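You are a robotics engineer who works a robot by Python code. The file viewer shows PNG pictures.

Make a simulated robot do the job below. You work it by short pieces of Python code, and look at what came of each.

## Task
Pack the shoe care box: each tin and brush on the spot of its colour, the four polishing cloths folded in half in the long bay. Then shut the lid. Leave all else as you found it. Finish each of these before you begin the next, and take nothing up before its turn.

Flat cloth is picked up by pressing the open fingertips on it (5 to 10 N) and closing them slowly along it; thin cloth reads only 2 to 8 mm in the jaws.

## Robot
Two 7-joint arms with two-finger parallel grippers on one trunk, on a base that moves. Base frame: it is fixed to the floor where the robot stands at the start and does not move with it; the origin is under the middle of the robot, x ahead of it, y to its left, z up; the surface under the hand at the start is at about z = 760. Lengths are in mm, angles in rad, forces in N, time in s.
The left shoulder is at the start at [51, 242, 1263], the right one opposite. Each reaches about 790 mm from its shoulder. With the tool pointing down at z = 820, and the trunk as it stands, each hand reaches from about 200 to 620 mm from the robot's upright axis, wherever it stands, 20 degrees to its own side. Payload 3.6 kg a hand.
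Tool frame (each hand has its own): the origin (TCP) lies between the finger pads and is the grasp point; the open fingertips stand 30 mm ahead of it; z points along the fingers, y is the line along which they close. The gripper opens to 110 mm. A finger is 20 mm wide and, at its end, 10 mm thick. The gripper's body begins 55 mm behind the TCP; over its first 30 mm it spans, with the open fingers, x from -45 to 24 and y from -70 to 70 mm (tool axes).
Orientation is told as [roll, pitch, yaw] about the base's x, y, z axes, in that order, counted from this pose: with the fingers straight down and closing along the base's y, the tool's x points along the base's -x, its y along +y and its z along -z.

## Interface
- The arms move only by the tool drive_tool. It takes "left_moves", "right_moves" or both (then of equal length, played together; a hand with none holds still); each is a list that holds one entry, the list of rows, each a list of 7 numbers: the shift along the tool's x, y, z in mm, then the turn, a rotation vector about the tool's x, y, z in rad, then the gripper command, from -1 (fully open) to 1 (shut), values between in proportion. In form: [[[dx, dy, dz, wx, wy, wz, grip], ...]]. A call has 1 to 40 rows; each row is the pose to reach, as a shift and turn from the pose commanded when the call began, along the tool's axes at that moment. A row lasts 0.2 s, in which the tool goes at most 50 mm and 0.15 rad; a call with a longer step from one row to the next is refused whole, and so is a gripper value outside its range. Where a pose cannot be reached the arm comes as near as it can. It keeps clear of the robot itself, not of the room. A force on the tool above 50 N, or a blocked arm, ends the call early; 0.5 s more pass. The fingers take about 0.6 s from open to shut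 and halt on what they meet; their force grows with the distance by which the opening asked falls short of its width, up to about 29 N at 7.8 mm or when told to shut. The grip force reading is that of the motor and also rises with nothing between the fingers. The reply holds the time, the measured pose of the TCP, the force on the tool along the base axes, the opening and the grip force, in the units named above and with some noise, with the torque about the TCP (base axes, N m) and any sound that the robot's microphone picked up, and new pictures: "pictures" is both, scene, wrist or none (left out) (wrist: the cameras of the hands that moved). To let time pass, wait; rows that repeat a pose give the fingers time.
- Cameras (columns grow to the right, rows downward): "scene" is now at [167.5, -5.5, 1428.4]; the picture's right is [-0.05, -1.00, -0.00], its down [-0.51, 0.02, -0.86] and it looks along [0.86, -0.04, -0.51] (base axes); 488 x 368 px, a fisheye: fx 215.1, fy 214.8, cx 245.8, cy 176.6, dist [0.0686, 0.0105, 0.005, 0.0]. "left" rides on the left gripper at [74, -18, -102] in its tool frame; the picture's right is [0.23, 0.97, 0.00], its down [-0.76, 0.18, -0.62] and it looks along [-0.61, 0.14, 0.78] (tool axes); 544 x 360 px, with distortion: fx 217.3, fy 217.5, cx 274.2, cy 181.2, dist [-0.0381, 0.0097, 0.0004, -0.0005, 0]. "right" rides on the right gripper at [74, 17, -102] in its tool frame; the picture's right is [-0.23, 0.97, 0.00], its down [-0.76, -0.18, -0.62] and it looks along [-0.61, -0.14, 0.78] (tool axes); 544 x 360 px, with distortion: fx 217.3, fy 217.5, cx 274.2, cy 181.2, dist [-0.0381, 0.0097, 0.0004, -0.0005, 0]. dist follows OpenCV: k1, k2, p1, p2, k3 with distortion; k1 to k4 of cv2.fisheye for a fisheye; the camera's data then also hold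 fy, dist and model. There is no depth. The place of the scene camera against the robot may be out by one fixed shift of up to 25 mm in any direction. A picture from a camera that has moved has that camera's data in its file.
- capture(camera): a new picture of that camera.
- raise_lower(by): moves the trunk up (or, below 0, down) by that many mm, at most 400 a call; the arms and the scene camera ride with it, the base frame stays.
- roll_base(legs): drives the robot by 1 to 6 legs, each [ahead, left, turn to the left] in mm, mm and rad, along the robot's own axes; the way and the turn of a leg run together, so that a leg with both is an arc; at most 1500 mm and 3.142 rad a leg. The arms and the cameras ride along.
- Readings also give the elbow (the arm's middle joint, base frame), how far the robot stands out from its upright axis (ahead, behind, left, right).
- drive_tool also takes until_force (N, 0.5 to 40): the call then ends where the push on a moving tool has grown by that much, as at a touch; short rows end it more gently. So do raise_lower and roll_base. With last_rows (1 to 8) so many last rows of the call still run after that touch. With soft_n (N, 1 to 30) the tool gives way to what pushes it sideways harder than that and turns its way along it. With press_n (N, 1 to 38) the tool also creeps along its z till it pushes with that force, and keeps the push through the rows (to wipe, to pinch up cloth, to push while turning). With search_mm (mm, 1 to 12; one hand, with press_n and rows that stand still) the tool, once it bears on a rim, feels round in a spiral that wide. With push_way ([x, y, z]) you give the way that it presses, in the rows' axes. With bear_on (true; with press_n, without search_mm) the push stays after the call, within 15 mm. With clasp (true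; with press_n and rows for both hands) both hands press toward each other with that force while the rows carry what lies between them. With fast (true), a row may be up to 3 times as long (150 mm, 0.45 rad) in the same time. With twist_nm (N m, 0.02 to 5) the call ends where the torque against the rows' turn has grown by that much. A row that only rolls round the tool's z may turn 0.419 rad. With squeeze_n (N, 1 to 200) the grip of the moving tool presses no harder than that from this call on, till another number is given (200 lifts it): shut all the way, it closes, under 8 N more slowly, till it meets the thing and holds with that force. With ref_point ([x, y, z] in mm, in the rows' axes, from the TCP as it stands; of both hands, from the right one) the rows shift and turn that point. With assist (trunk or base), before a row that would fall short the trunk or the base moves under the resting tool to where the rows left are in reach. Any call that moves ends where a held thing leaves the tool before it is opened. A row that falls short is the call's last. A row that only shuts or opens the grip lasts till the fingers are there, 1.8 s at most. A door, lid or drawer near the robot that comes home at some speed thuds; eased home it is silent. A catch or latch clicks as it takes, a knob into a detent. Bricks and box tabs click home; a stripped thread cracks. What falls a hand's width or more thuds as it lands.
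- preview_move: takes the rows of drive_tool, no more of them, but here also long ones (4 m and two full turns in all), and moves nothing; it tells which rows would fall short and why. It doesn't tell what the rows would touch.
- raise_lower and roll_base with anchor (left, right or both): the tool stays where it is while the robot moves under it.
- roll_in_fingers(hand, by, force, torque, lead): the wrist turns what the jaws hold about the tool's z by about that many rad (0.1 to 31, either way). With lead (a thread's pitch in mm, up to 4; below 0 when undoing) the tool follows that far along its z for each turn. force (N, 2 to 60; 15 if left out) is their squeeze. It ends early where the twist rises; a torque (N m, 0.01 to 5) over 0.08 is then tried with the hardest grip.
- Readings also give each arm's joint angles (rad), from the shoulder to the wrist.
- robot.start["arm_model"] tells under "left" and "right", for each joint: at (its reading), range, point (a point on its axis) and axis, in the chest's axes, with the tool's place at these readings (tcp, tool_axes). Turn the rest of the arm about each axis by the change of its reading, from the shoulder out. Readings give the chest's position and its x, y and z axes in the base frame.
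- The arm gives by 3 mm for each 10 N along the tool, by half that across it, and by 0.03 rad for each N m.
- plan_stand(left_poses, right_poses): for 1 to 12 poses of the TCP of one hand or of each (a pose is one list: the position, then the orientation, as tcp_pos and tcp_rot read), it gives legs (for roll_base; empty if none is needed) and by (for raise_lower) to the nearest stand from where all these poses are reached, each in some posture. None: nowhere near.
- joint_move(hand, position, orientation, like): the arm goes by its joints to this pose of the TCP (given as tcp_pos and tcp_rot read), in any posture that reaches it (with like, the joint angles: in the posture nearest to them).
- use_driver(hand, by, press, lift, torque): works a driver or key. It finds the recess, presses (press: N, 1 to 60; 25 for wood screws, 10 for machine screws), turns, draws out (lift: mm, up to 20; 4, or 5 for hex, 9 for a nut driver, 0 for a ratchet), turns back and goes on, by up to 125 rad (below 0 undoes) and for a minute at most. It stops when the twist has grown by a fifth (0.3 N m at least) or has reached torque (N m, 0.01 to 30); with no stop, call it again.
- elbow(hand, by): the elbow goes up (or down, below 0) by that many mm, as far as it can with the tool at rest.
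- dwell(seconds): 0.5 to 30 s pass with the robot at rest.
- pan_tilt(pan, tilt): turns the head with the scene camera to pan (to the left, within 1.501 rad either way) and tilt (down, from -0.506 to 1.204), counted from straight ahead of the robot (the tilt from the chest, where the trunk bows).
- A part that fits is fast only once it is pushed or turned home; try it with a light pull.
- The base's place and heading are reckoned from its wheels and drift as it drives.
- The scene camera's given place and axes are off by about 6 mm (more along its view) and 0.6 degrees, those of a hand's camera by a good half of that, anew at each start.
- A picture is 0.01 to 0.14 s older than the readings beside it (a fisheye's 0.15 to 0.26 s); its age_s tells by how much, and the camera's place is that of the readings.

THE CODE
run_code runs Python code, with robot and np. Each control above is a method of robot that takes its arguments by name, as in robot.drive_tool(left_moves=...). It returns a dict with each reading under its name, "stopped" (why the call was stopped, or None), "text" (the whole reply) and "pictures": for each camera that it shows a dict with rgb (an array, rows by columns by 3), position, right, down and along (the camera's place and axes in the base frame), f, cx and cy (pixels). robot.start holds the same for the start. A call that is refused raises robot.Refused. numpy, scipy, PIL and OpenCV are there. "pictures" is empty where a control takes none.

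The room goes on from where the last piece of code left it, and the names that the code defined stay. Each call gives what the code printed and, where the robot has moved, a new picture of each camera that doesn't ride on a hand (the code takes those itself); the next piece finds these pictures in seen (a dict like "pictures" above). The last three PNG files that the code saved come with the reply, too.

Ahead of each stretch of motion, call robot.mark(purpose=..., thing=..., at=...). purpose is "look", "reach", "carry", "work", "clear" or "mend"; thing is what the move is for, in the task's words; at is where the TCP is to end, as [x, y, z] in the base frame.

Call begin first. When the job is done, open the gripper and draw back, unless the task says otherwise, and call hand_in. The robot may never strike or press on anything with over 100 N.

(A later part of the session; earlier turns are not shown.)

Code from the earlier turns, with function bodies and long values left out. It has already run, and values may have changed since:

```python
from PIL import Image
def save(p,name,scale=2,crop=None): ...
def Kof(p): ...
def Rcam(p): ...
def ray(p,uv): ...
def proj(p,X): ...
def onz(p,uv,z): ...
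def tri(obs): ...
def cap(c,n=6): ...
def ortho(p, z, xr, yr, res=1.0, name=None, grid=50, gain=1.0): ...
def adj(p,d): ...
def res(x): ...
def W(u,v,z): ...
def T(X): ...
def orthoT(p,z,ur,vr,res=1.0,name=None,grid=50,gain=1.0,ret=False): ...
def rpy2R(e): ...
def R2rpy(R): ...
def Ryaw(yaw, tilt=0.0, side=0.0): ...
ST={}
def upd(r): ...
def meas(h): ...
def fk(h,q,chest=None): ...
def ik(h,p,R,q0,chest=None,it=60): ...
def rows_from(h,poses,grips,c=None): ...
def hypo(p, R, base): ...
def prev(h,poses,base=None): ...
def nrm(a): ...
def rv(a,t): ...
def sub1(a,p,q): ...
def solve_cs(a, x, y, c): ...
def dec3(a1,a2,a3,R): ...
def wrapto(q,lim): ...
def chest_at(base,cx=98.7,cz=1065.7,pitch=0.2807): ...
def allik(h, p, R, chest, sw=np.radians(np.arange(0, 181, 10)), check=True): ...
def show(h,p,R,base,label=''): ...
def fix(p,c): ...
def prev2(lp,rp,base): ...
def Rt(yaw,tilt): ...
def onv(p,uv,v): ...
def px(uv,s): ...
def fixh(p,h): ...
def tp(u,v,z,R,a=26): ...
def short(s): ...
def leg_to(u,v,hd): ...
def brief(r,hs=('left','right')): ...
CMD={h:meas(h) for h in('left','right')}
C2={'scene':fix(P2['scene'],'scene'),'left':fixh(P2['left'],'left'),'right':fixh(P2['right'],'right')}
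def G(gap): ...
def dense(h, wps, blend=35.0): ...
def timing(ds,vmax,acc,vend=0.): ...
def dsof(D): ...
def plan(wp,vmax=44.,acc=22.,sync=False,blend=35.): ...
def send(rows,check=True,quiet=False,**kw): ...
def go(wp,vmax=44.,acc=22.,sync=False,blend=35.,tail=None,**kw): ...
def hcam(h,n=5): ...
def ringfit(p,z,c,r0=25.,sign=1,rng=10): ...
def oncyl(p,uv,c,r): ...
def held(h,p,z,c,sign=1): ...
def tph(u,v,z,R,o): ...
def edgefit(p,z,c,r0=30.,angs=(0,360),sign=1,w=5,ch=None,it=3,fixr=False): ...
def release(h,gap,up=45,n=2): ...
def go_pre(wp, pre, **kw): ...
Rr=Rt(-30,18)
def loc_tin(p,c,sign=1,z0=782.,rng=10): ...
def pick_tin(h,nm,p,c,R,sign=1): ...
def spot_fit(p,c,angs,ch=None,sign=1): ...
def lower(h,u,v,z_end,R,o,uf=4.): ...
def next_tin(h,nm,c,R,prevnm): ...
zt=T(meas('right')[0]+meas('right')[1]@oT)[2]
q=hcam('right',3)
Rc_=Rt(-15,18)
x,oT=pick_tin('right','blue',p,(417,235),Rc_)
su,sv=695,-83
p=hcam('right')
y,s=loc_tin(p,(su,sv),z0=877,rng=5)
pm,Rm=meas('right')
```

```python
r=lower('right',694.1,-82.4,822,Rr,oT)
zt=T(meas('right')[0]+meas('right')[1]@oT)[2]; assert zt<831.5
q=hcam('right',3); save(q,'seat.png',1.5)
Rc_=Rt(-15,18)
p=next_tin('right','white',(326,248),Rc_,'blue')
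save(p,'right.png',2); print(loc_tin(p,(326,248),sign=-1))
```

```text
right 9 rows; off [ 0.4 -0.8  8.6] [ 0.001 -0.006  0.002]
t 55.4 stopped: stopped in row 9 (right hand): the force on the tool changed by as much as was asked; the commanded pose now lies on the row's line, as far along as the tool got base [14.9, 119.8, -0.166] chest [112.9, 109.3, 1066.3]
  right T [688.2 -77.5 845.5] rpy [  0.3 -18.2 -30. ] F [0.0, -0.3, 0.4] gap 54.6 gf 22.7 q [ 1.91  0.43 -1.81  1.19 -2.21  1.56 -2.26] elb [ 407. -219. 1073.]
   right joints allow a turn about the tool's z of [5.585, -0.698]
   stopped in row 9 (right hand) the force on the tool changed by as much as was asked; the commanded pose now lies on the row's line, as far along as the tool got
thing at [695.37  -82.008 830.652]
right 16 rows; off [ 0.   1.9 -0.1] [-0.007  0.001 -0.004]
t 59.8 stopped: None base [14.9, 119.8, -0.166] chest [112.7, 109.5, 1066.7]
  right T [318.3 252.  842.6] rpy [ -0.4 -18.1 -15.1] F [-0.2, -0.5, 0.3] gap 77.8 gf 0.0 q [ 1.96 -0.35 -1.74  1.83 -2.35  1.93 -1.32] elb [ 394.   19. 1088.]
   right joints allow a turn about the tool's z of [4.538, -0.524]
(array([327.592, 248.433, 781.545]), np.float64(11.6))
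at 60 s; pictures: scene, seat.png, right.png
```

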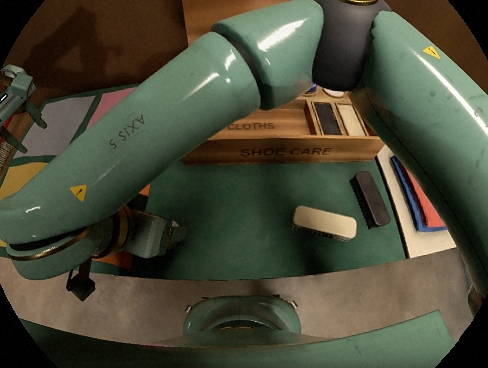

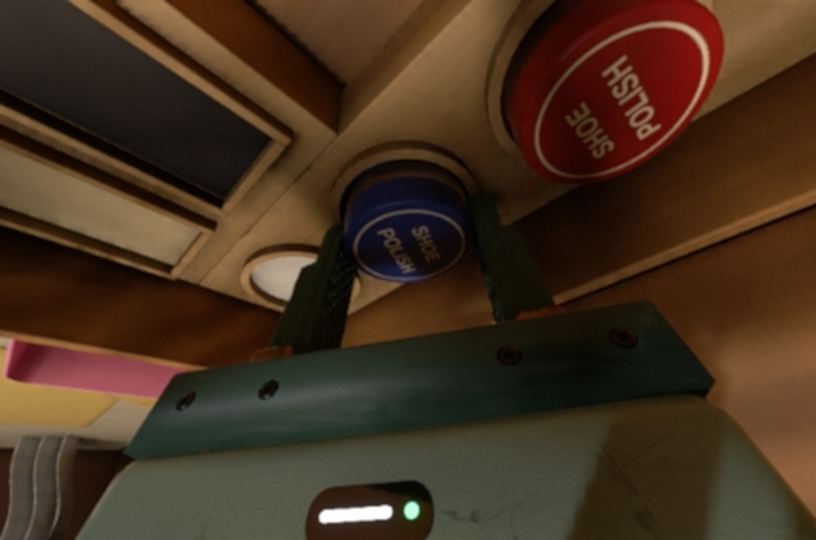

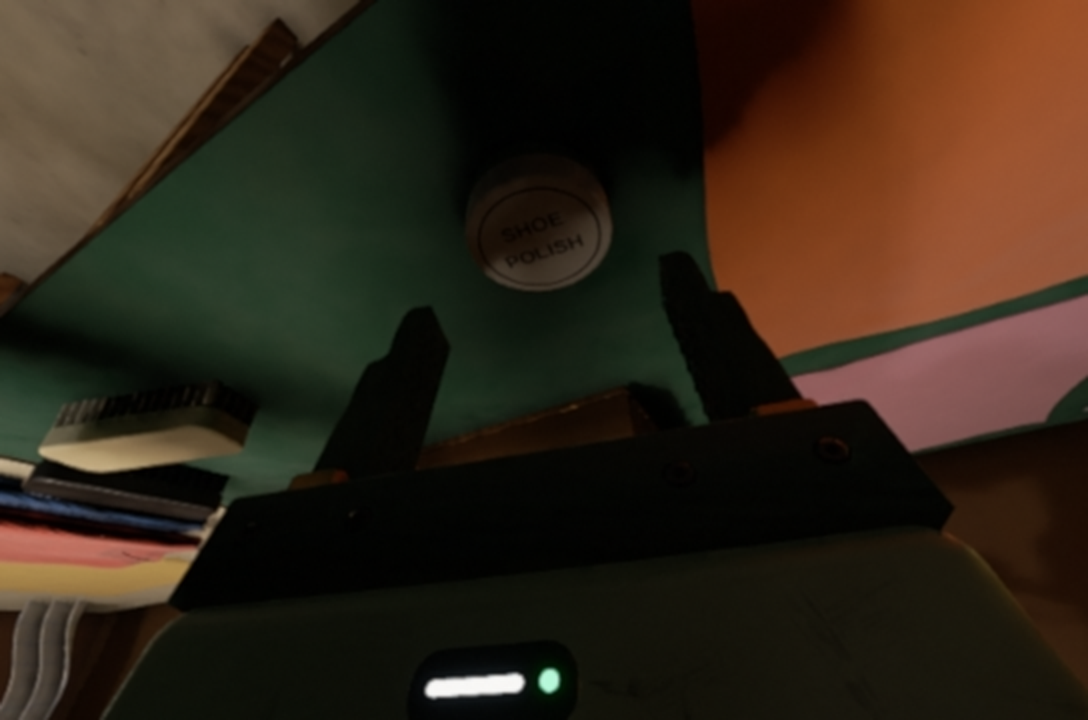

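```python
x,oT=pick_tin('right','white',p,(326,248),Rc_,sign=-1)
su,sv=694,-166
Rw=Rt(-35,18)
robot.mark(purpose='carry',thing='white tin',at=list(tph(su,sv,829,Rw,oT)[0]))
r=go({'right':[tph(x[0]+20,x[1]-20,895,Rc_,oT),tph(520,30,910,Rt(-26,18),oT),tph(su-10,sv+15,890,Rw,oT)+(None,15),tph(su,sv+2,878,Rw,oT)]},blend=55)
p=hcam('right'); save(p,'right.png',2)
orthoT(p,809.5,(500,780),(-230,-20),0.25,'o1.png',grid=10,gain=1.3)
print(spot_fit(p,(su,sv),(40,250),ch=[0,0,1],sign=-1),loc_tin(p,(695,-82),z0=829))
y,s=loc_tin(p,(su,sv+2),sign=-1,z0=878,rng=5); pm,Rm=meas('right'); print(y,Rm.T@(W(*y)-pm))
```

```text
tin [327.592 248.433 781.545] 11.6
right 7 rows; off [0.2 1.5 0.3] [ 0.     0.002 -0.004]
t 62.1 stopped: None base [14.9, 119.8, -0.166] chest [112.7, 109.5, 1066.7]
  right T [320.  252.  797.6] rpy [ -0.1 -17.9 -15.2] F [-0.5, 0.0, 0.2] gap 54.6 gf 23.1 q [ 1.87 -0.36 -1.85  1.8  -2.4   1.85 -1.27] elb [ 393.   22. 1060.]
   left_mean force [-0.12, 0.04, 0.1]
   right_mean force [-0.34, -0.4, 0.34]
   right joints allow a turn about the tool's z of [4.538, -1.745]
held [327.023 249.686 782.553] 7.3 [-2.415 -0.342 16.59 ]
right 17 rows; off [-0.5 -0.7 -0.7] [-0.002 -0.001 -0.005]
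t 66.1 stopped: None base [14.9, 119.8, -0.166] chest [113.3, 108.8, 1065.7]
  right T [ 687.6 -160.2  892.3] rpy [ -0.1 -18.1 -35.3] F [-0.1, -0.4, -0.3] gap 54.6 gf 22.8 q [ 2.03  0.58 -1.86  1.21 -2.14  1.61 -2.36] elb [ 385. -263. 1102.]
   right joints allow a turn about the tool's z of [5.585, -0.698]
(array([ 695.213, -167.849,  803.048]), 35, array([ 692.02, -164.57,   28.75])) (array([695.083, -81.523, 826.645]), np.float64(38.3))
[ 693.38  -164.462  877.667] [-2.281 -0.148 16.141]
at 66 s; pictures: scene, right.png, o1.png
```

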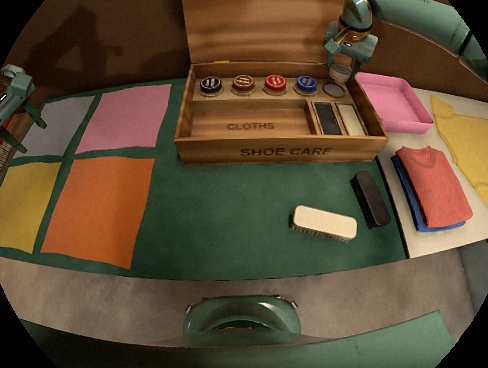

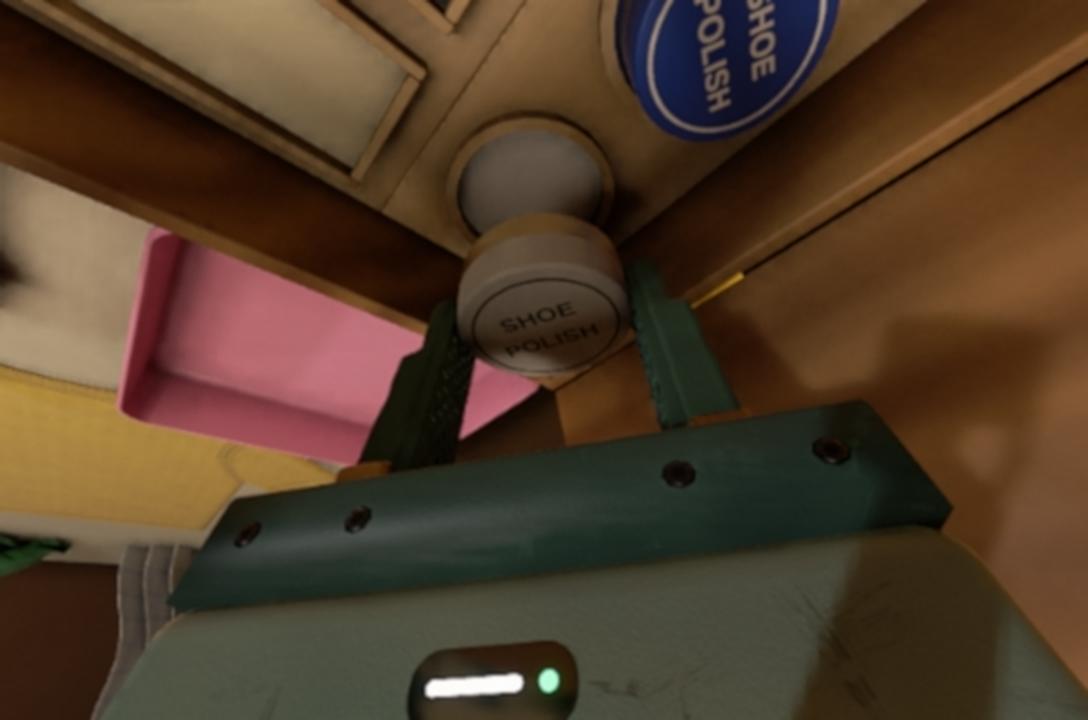

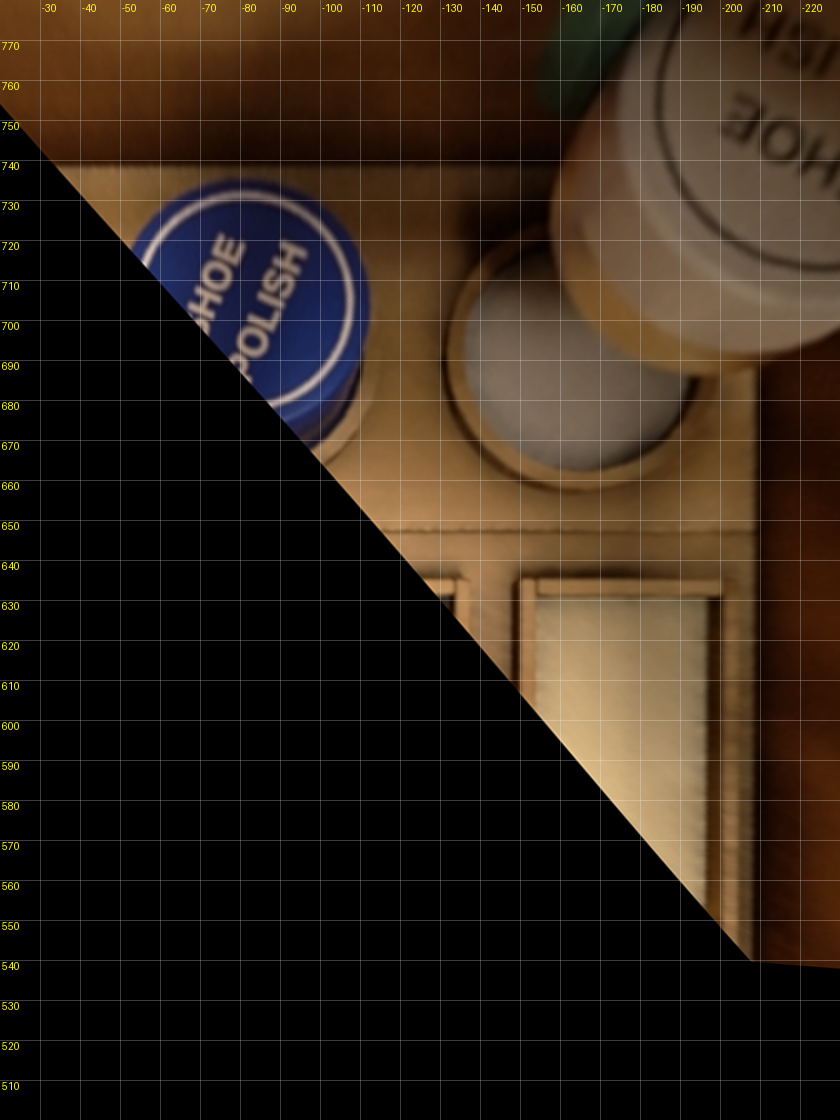

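```python
r=lower('right',692.8,-166.2,822,Rw,oT)
q=hcam('right',3); save(q,'seat.png',2)
s=fix(cap('scene'),'scene')
for z in (785,790): 
    I=Image.new('RGB',(1500,640))
    I.paste(orthoT(s,z,(280,472),(-210,30),0.33,grid=20,gain=1.5,ret=True),(0,0)); I.paste(orthoT(C2['right'],z,(280,472),(-210,30),0.33,grid=20,gain=1.5,ret=True),(750,0)); I.save(f'o{z}.png')
```

```text
right 9 rows; off [-0.4  0.1  8.4] [-0.002 -0.001 -0.005]
t 69.0 stopped: stopped in row 9 (right hand): the force on the tool changed by as much as was asked; the commanded pose now lies on the row's line, as far along as the tool got base [14.9, 119.8, -0.166] chest [113.1, 108.9, 1065.6]
  right T [ 687.  -160.8  845.4] rpy [ -0.1 -18.1 -35.3] F [-0.3, -0.3, 0.5] gap 54.6 gf 22.8 q [ 1.94  0.58 -1.86  1.2  -2.16  1.52 -2.3 ] elb [ 388. -262. 1078.]
   right joints allow a turn about the tool's z of [5.585, -0.698]
   stopped in row 9 (right hand) the force on the tool changed by as much as was asked; the commanded pose now lies on the row's line, as far along as the tool got
thing at [ 692.88  -165.386  830.383]
at 69 s; pictures: scene, seat.png, o785.png, o790.png
```

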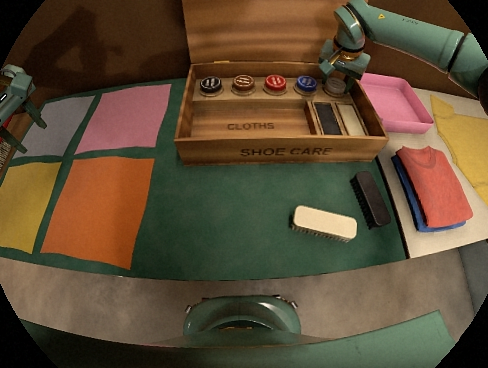

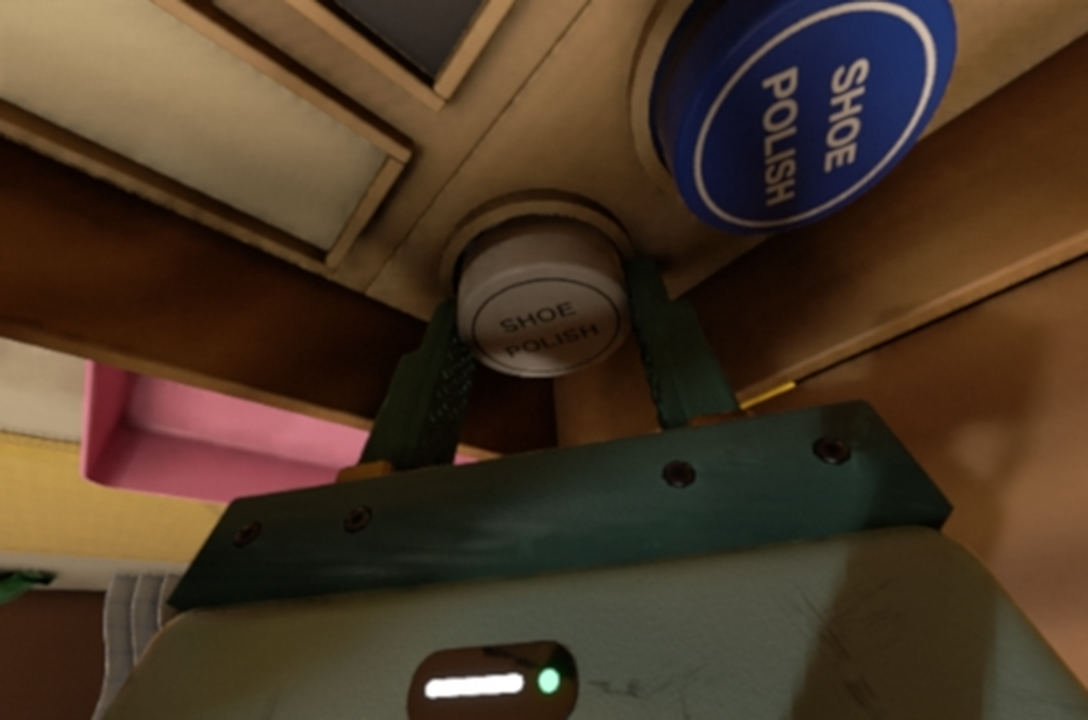

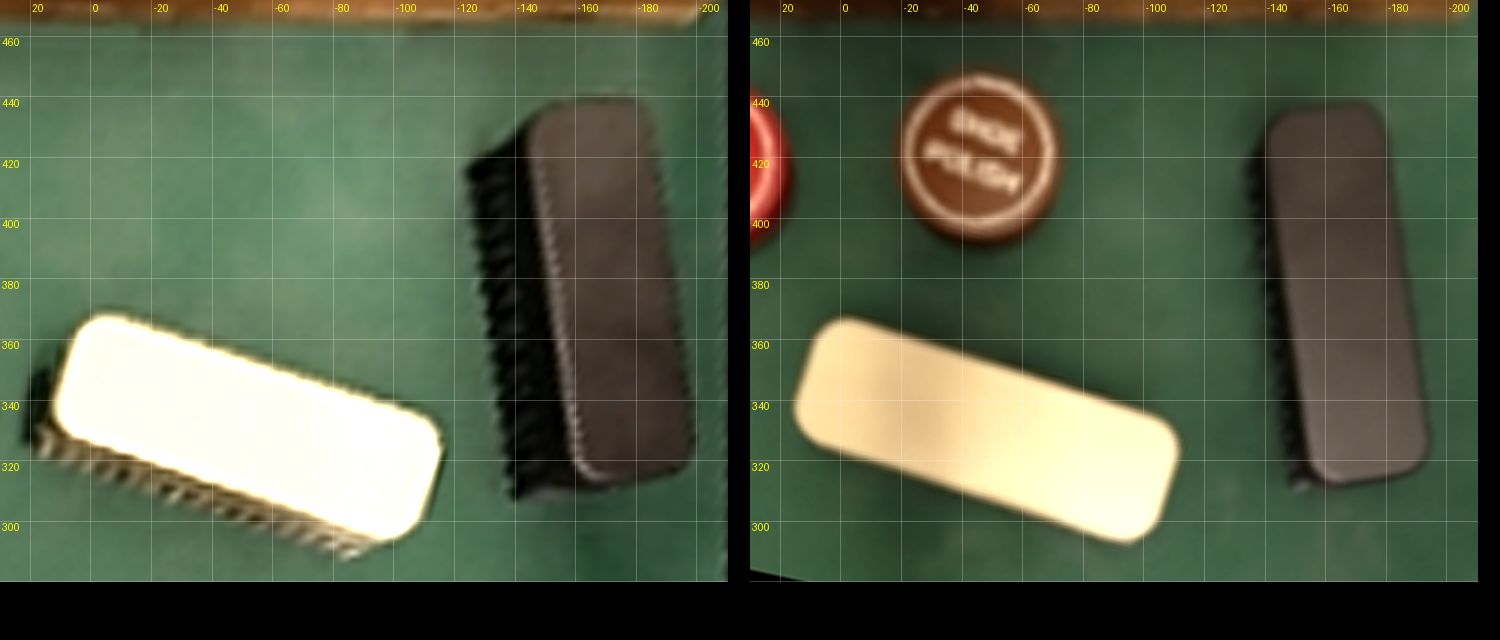

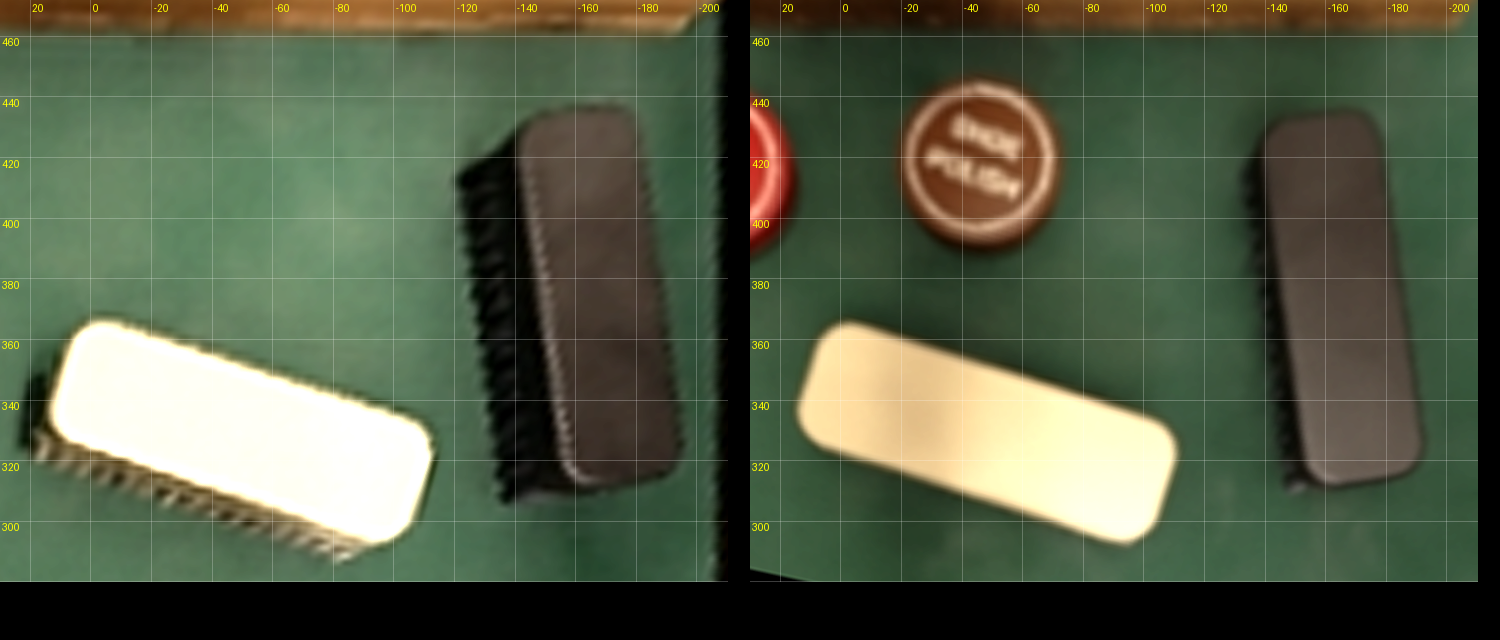

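```python
pl,Rl=CMD['right']
robot.mark(purpose='clear',thing='white tin',at=list(pl+W(-3,0,50)))
send({'right':[[0.,0,0,0,0,0,G(62)]]*2},quiet=True)
Rk=Rt(7.3,0)
robot.mark(purpose='reach',thing='black brush',at=list(W(373.5,-163.5,810)))
go({'right':[(pl+W(-8,4,75),Rl,G(62),35),(W(385,-163,925),Rt(3,2),G(62),40),(W(373.5,-163.5,860),Rk,G(62))]})
p=hcam('right'); save(p,'right.png',2)
orthoT(p,793,(290,460),(-230,-100),0.2,'o1.png',grid=10,gain=2.5)
```

```text
right 12 rows; off [-0.6 -1.   0.9] [0.    0.007 0.001]
t 72.6 stopped: None base [14.9, 119.8, -0.166] chest [113.0, 108.8, 1065.7]
  right T [ 372.9 -164.5  860.9] rpy [-0.   0.4  7.3] F [0.2, -0.4, 0.2] gap 61.6 gf 0.0 q [ 2.19  1.29 -1.98  2.42 -2.1   1.74 -2.7 ] elb [ 221. -407. 1087.]
   right joints allow a turn about the tool's z of [5.76, -0.349]
at 73 s; pictures: scene, right.png, o1.png
```

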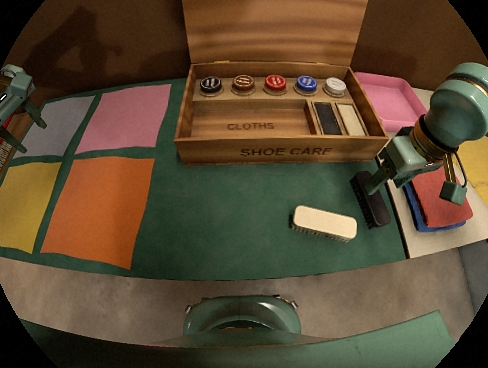

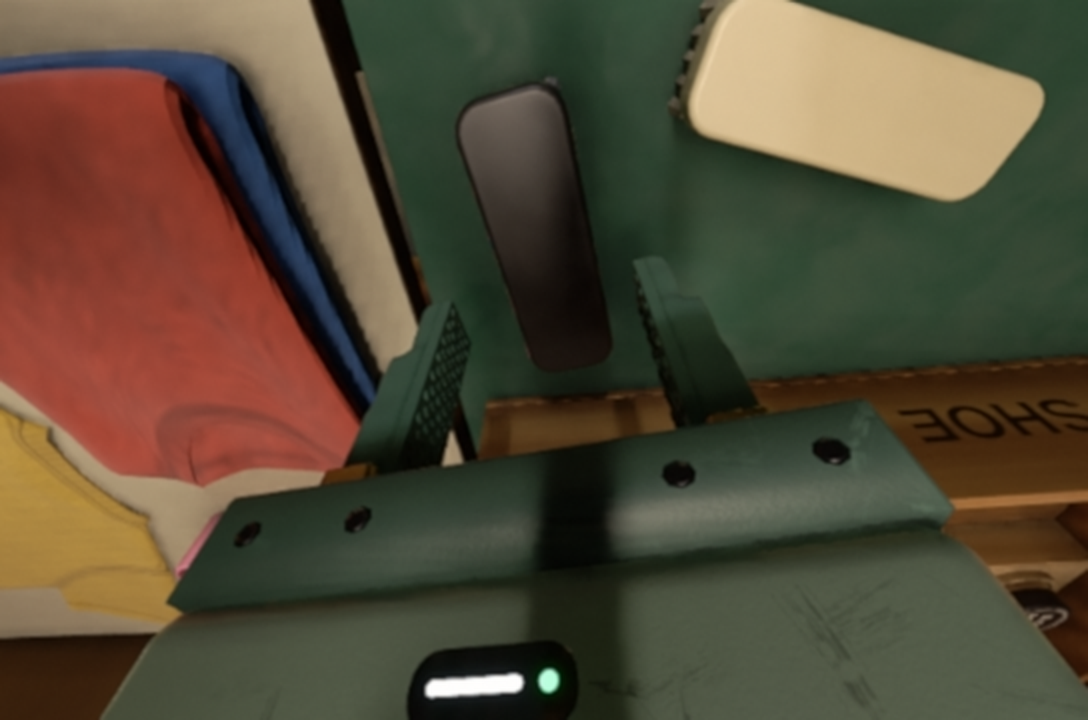

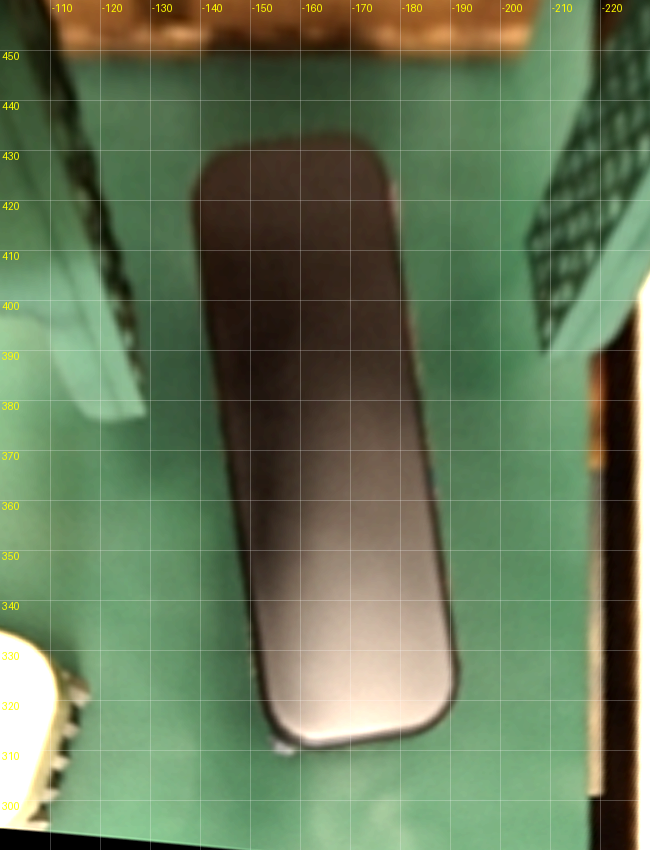

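```python
bu,bv=371.2,-164.5
go({'right':[(W(bu+.6,bv+1,835),Rk,G(60)),(W(bu+.6,bv+1,811),Rk,G(56))]},vmax=25,acc=14,tail=[G(44),G(32),G(32)])
q=hcam('right',3); orthoT(q,795,(290,460),(-230,-100),0.2,'o1.png',grid=10,gain=2.5)
assert 36<ST['right_finger_gap']<42
pm,Rm=meas('right'); oB=Rm.T@(W(bu,bv,795)-pm); print(oB)
R0t=Rt(0,0)
robot.mark(purpose='carry',thing='black brush',at=list(tph(568,-111,838,R0t,oB)[0]))
go({'right':[tph(bu+3,bv,905,Rk,oB),tph(500,-125,905,Rt(2,0),oB),tph(568,-111,893,R0t,oB)]},blend=25)
p=hcam('right'); save(p,'right.png',2)
orthoT(p,808,(480,680),(-230,-40),0.2,'o2.png',grid=10,gain=1.5)
```

```text
right 7 rows; off [-0.6 -0.9  1.5] [-0.002  0.002 -0.001]
t 74.9 stopped: None base [14.9, 119.8, -0.166] chest [112.9, 108.9, 1065.7]
  right T [ 371.2 -164.4  812.5] rpy [-0.1  0.1  7.2] F [-0.4, -0.3, 1.4] gap 41.2 gf 27.7 q [ 2.05  1.28 -2.04  2.41 -2.22  1.61 -2.61] elb [ 228. -406. 1071.]
   left_mean force [-0.02, -0.08, 0.07]
   right_mean force [-0.42, -0.45, 1.16]
   right joints allow a turn about the tool's z of [5.76, -0.349]
[-0.059 -0.093 17.5  ]
right 9 rows; off [-0.2  0.1  0.1] [-0.001  0.005  0.004]
t 77.1 stopped: None base [14.9, 119.8, -0.166] chest [113.9, 108.8, 1063.9]
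  right T [ 567.7 -110.8  910.6] rpy [-0.1  0.3  0.2] F [-0.1, 0.0, -0.7] gap 41.2 gf 28.2 q [ 2.16  0.74 -1.88  1.61 -1.9   1.77 -2.86] elb [ 353. -304. 1125.]
   right joints allow a turn about the tool's z of [6.283, -0.175]
at 77 s; pictures: scene, o1.png, right.png, o2.png
```

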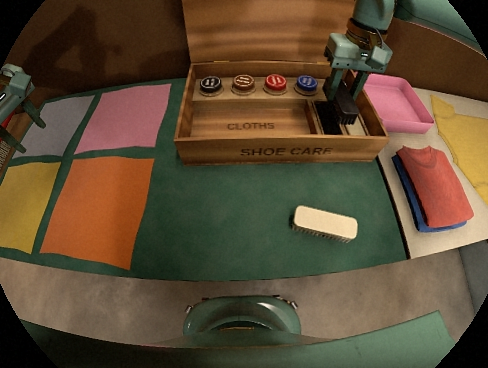

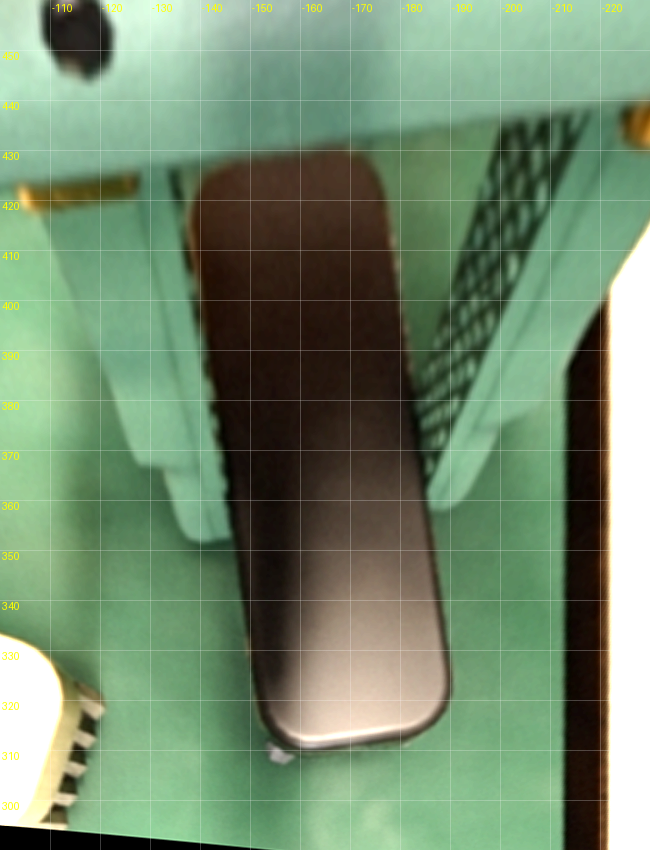

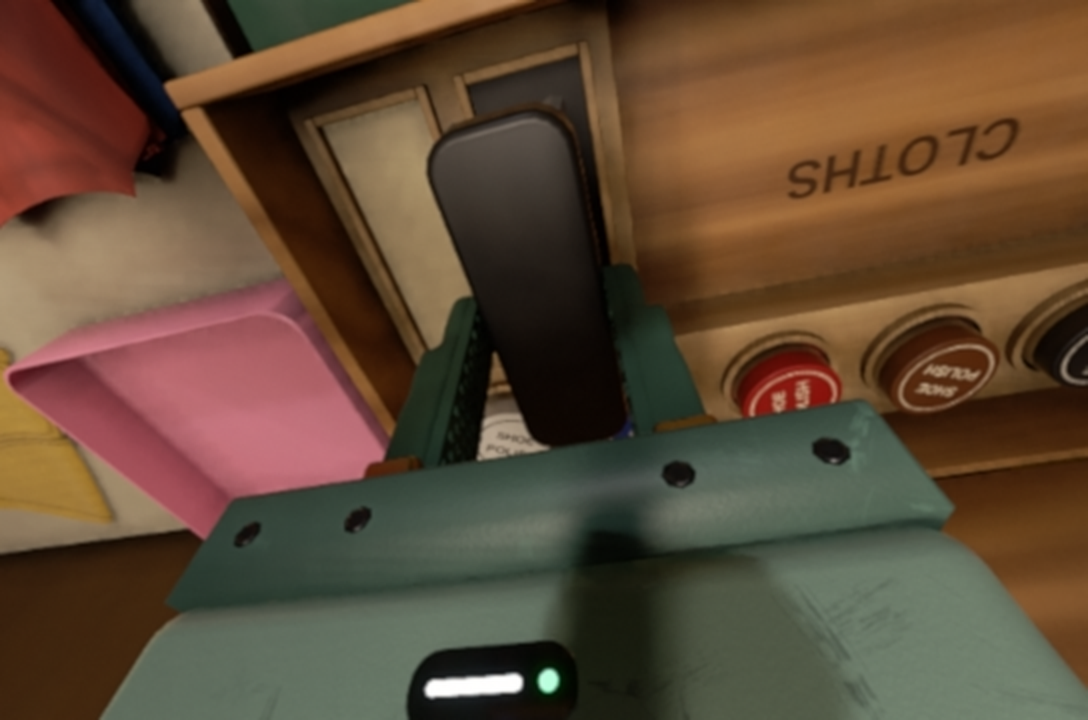

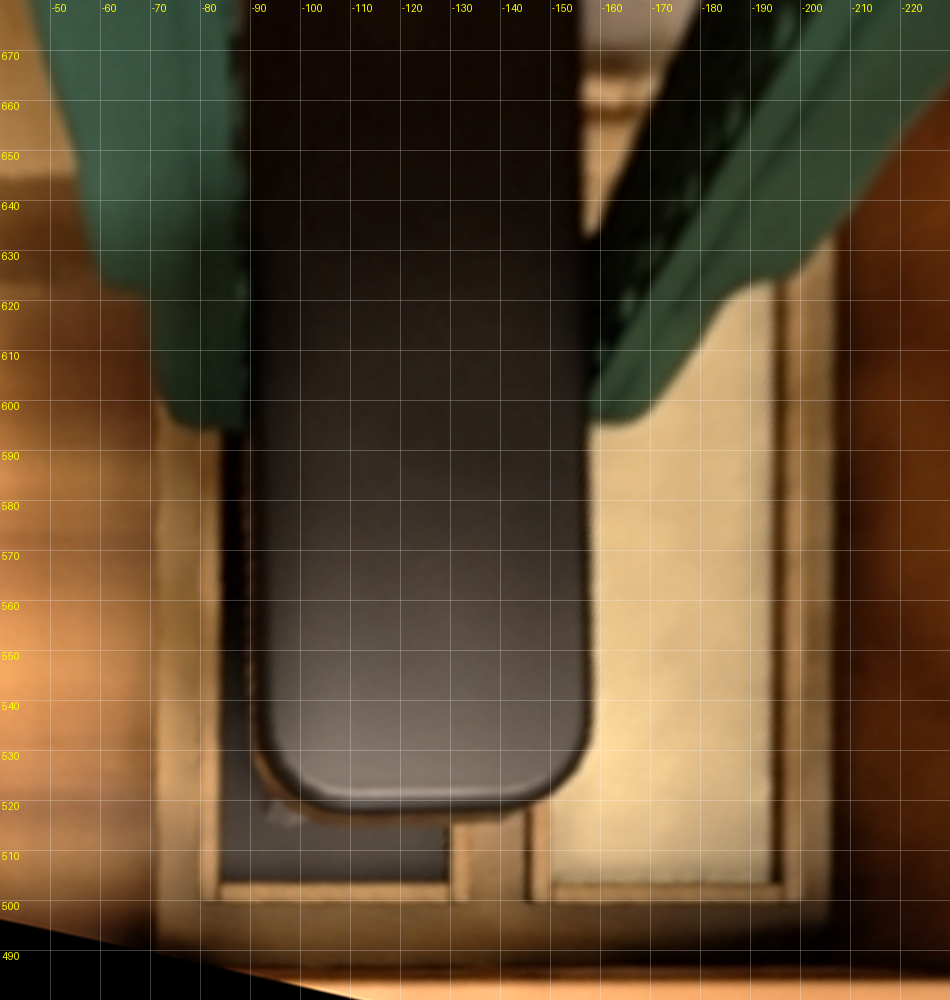

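```python
Rk2=Rt(-1.4,0)
r=go({'right':[(W(566.1,-107.5,880),Rk2),(W(566.1,-107.5,850),Rk2)]},vmax=8,acc=5,blend=8,until_force=4)
q=hcam('right',3); save(q,'seat.png',2); orthoT(q,808,(480,680),(-230,-40),0.2,'o2.png',grid=10,gain=1.5)
```

```text
right 10 rows; off [-0.6  0.   8. ] [-0.002  0.005  0.004]
t 80.2 stopped: stopped in row 10 (right hand): the force on the tool changed by as much as was asked; the commanded pose now lies on the row's line, as far along as the tool got base [14.9, 119.8, -0.166] chest [113.8, 108.8, 1063.9]
  right T [ 565.5 -107.5  858. ] rpy [-0.2  0.3 -1.1] F [-0.5, -0.5, 0.7] gap 41.2 gf 27.6 q [ 2.05  0.74 -1.88  1.64 -1.94  1.66 -2.76] elb [ 359. -304. 1098.]
   right joints allow a turn about the tool's z of [6.283, -0.175]
   stopped in row 10 (right hand) the force on the tool changed by as much as was asked; the commanded pose now lies on the row's line, as far along as the tool got
at 80 s; pictures: scene, seat.png, o2.png
```

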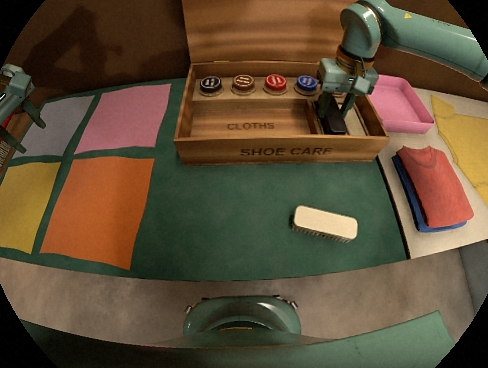

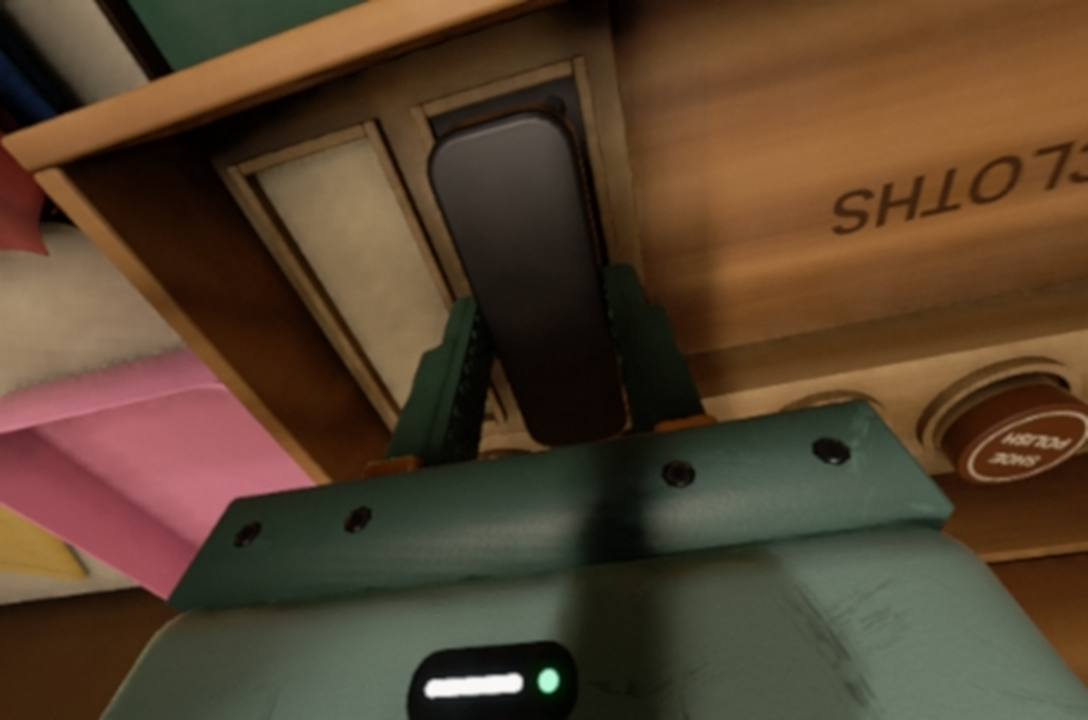

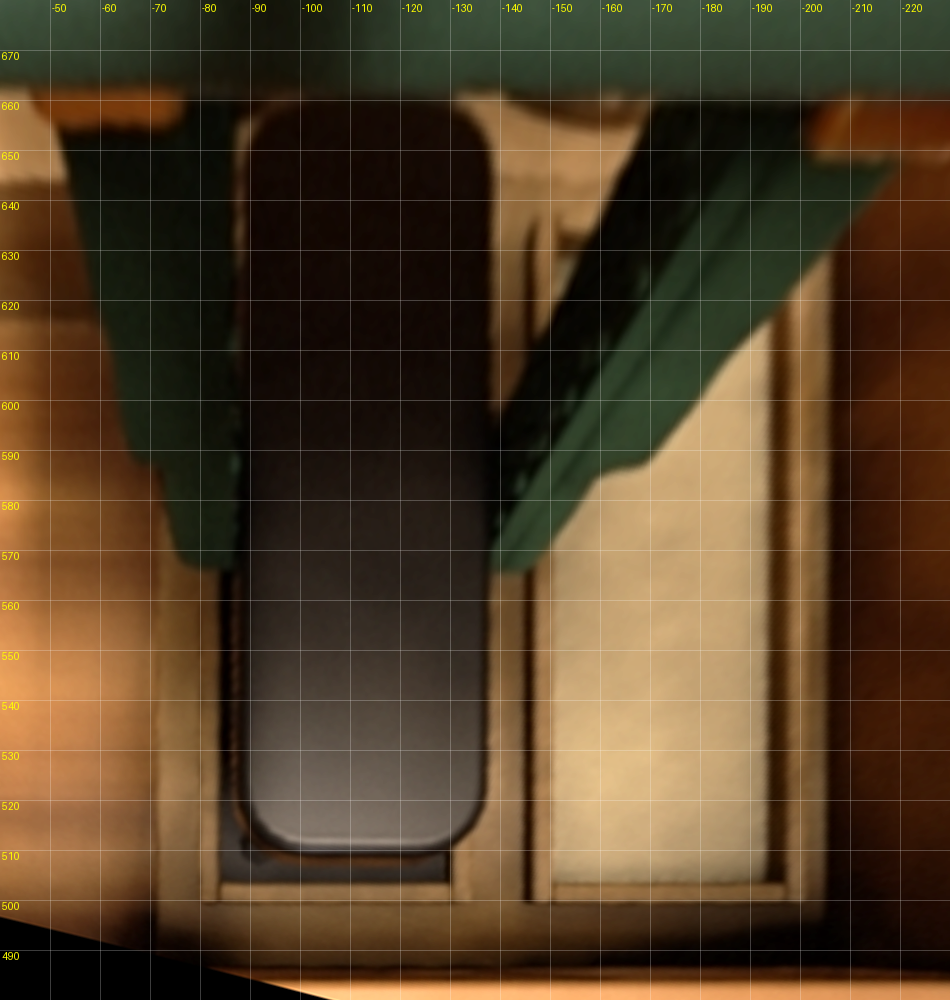

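```python
pl,Rl=CMD['right']
robot.mark(purpose='clear',thing='black brush',at=list(pl+W(0,0,50)))
send({'right':[[0.,0,0,0,0,0,G(50)]]*2},quiet=True)
Rq=Rt(-107.4,12)
robot.mark(purpose='reach',thing='cream brush',at=list(tp(329.5,-49,787,Rq)[0]))
go({'right':[(pl+W(-5,0,62),Rl,G(54),20),(W(400,-62,915),Rt(-80,9),G(62),45),tp(329.5,-49,830,Rq)+(G(62),)]})
p=hcam('right'); save(p,'right.png',2)
orthoT(p,792,(270,400),(-130,40),0.2,'o1.png',grid=10,gain=1.2)
```

```text
right 17 rows; off [ 0.1 -0.1 -0.4] [ 0.003 -0.005 -0.004]
t 84.9 stopped: None base [14.9, 119.8, -0.166] chest [113.8, 108.9, 1063.9]
  right T [331.2 -43.9 855. ] rpy [   0.2  -11.7 -107.7] F [0.2, -0.2, 0.2] gap 62.2 gf 0.0 q [ 1.88  0.7  -1.67  2.47 -2.23  2.07 -0.19] elb [ 369. -295. 1063.]
   right joints allow a turn about the tool's z of [3.665, -2.967]
at 85 s; pictures: scene, right.png, o1.png
```

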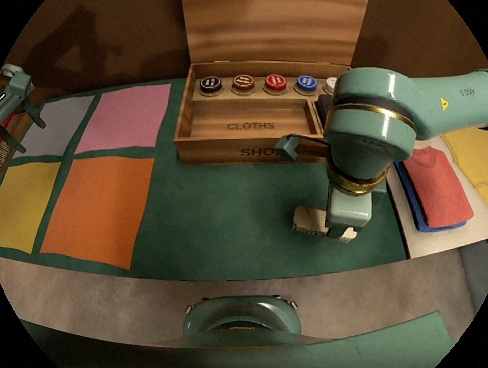

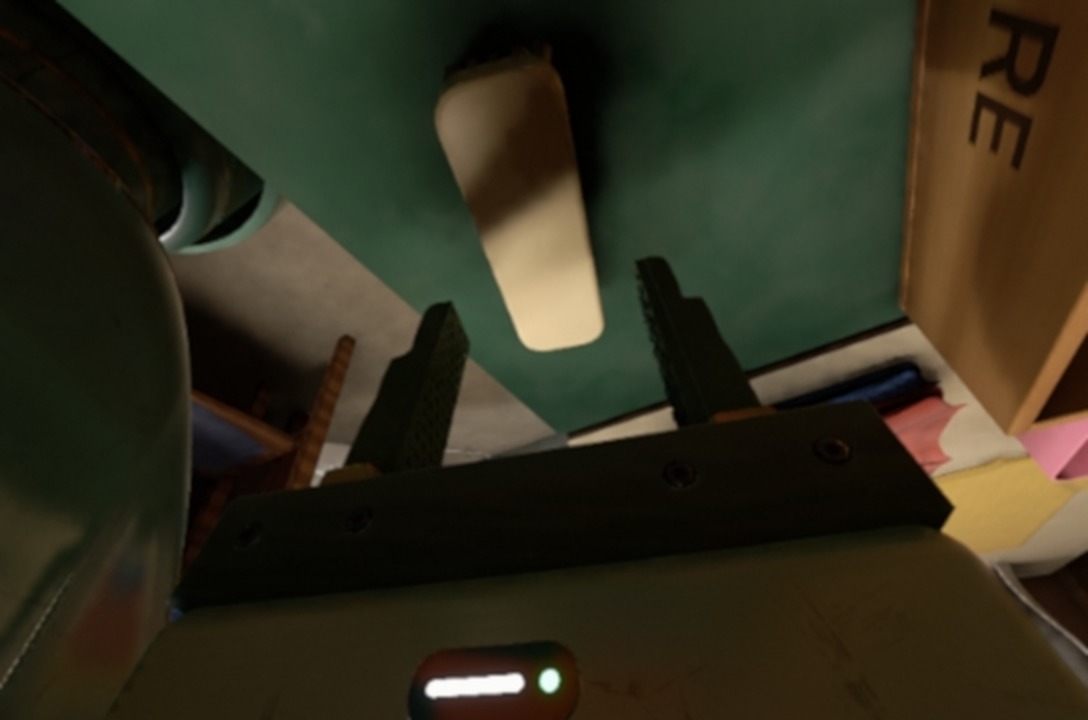

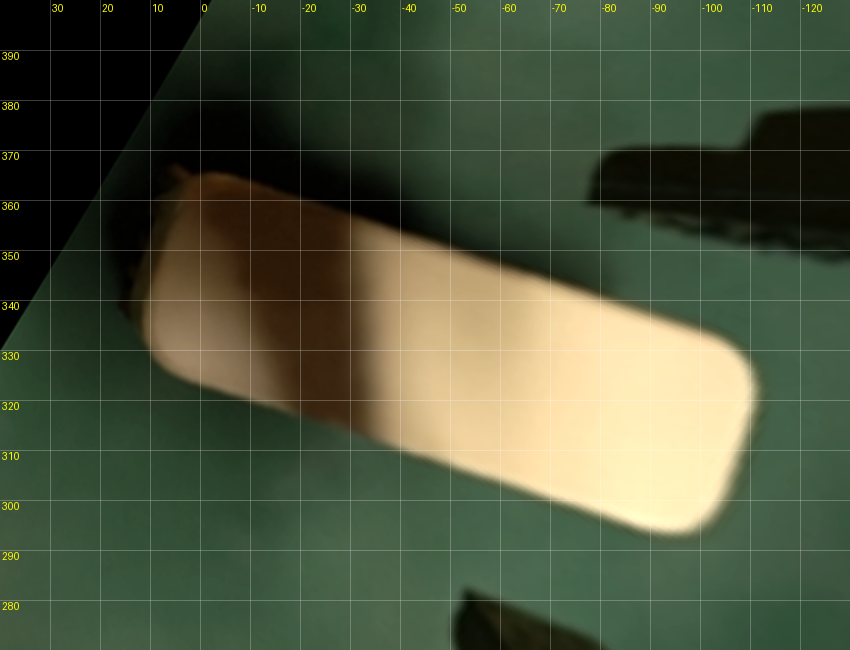

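```python
Rq=Rt(-107.7,12); bu,bv=328.6,-49.5
go({'right':[tp(bu,bv,808,Rq)+(G(60),),tp(bu,bv,786,Rq)+(G(56),)]},vmax=25,acc=14,tail=[G(44),G(32),G(32)])
assert 36<ST['right_finger_gap']<43
pm,Rm=meas('right'); oB=Rm.T@(W(bu,bv,792)-pm); print(oB)
q=hcam('right',3); orthoT(q,792,(270,400),(-130,40),0.2,'o1.png',grid=10,gain=1.5)
Rz=Rt(-180,12)
robot.mark(purpose='carry',thing='cream brush',at=list(tph(568,-172,838,Rz,oB)[0]))
go({'right':[tph(bu+12,bv,830,Rq,oB)+(None,15),tph(385,-70,905,Rt(-118,12),oB),tph(520,-155,905,Rt(-170,12),oB),tph(568,-172,895,Rz,oB)]},blend=25)
p=hcam('right'); save(p,'right.png',2)
orthoT(p,808,(470,670),(-240,-60),0.2,'o2.png',grid=10,gain=1.2)
```

```text
right 7 rows; off [0.3 0.3 0.3] [0.003 0.001 0.   ]
t 87.1 stopped: None base [14.9, 119.8, -0.166] chest [113.6, 108.9, 1064.0]
  right T [330.5 -44.  811.7] rpy [  -0.1  -11.9 -107.7] F [-1.0, -0.7, 1.8] gap 41.2 gf 26.8 q [ 1.79  0.69 -1.77  2.44 -2.35  2.   -0.16] elb [ 371. -292. 1038.]
   left_mean force [0.05, -0.09, 0.2]
   right_mean force [-0.53, -0.57, 1.27]
   right joints allow a turn about the tool's z of [3.491, -3.142]
[-1.631 -0.117 20.473]
right 13 rows; off [ 0.4 -1.7 -0.6] [ 0.004 -0.001 -0.007]
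t 90.2 stopped: None base [14.9, 119.8, -0.166] chest [113.9, 108.8, 1063.9]
  right T [ 574.3 -173.8  914.1] rpy [ -0.2 -12.  179.6] F [0.0, 0.1, -0.8] gap 41.2 gf 25.9 q [ 2.    0.76 -1.67  1.35 -2.12  2.2  -0.18] elb [ 356. -309. 1091.]
   right joints allow a turn about the tool's z of [3.491, -2.793]
at 90 s; pictures: scene, o1.png, right.png, o2.png
```

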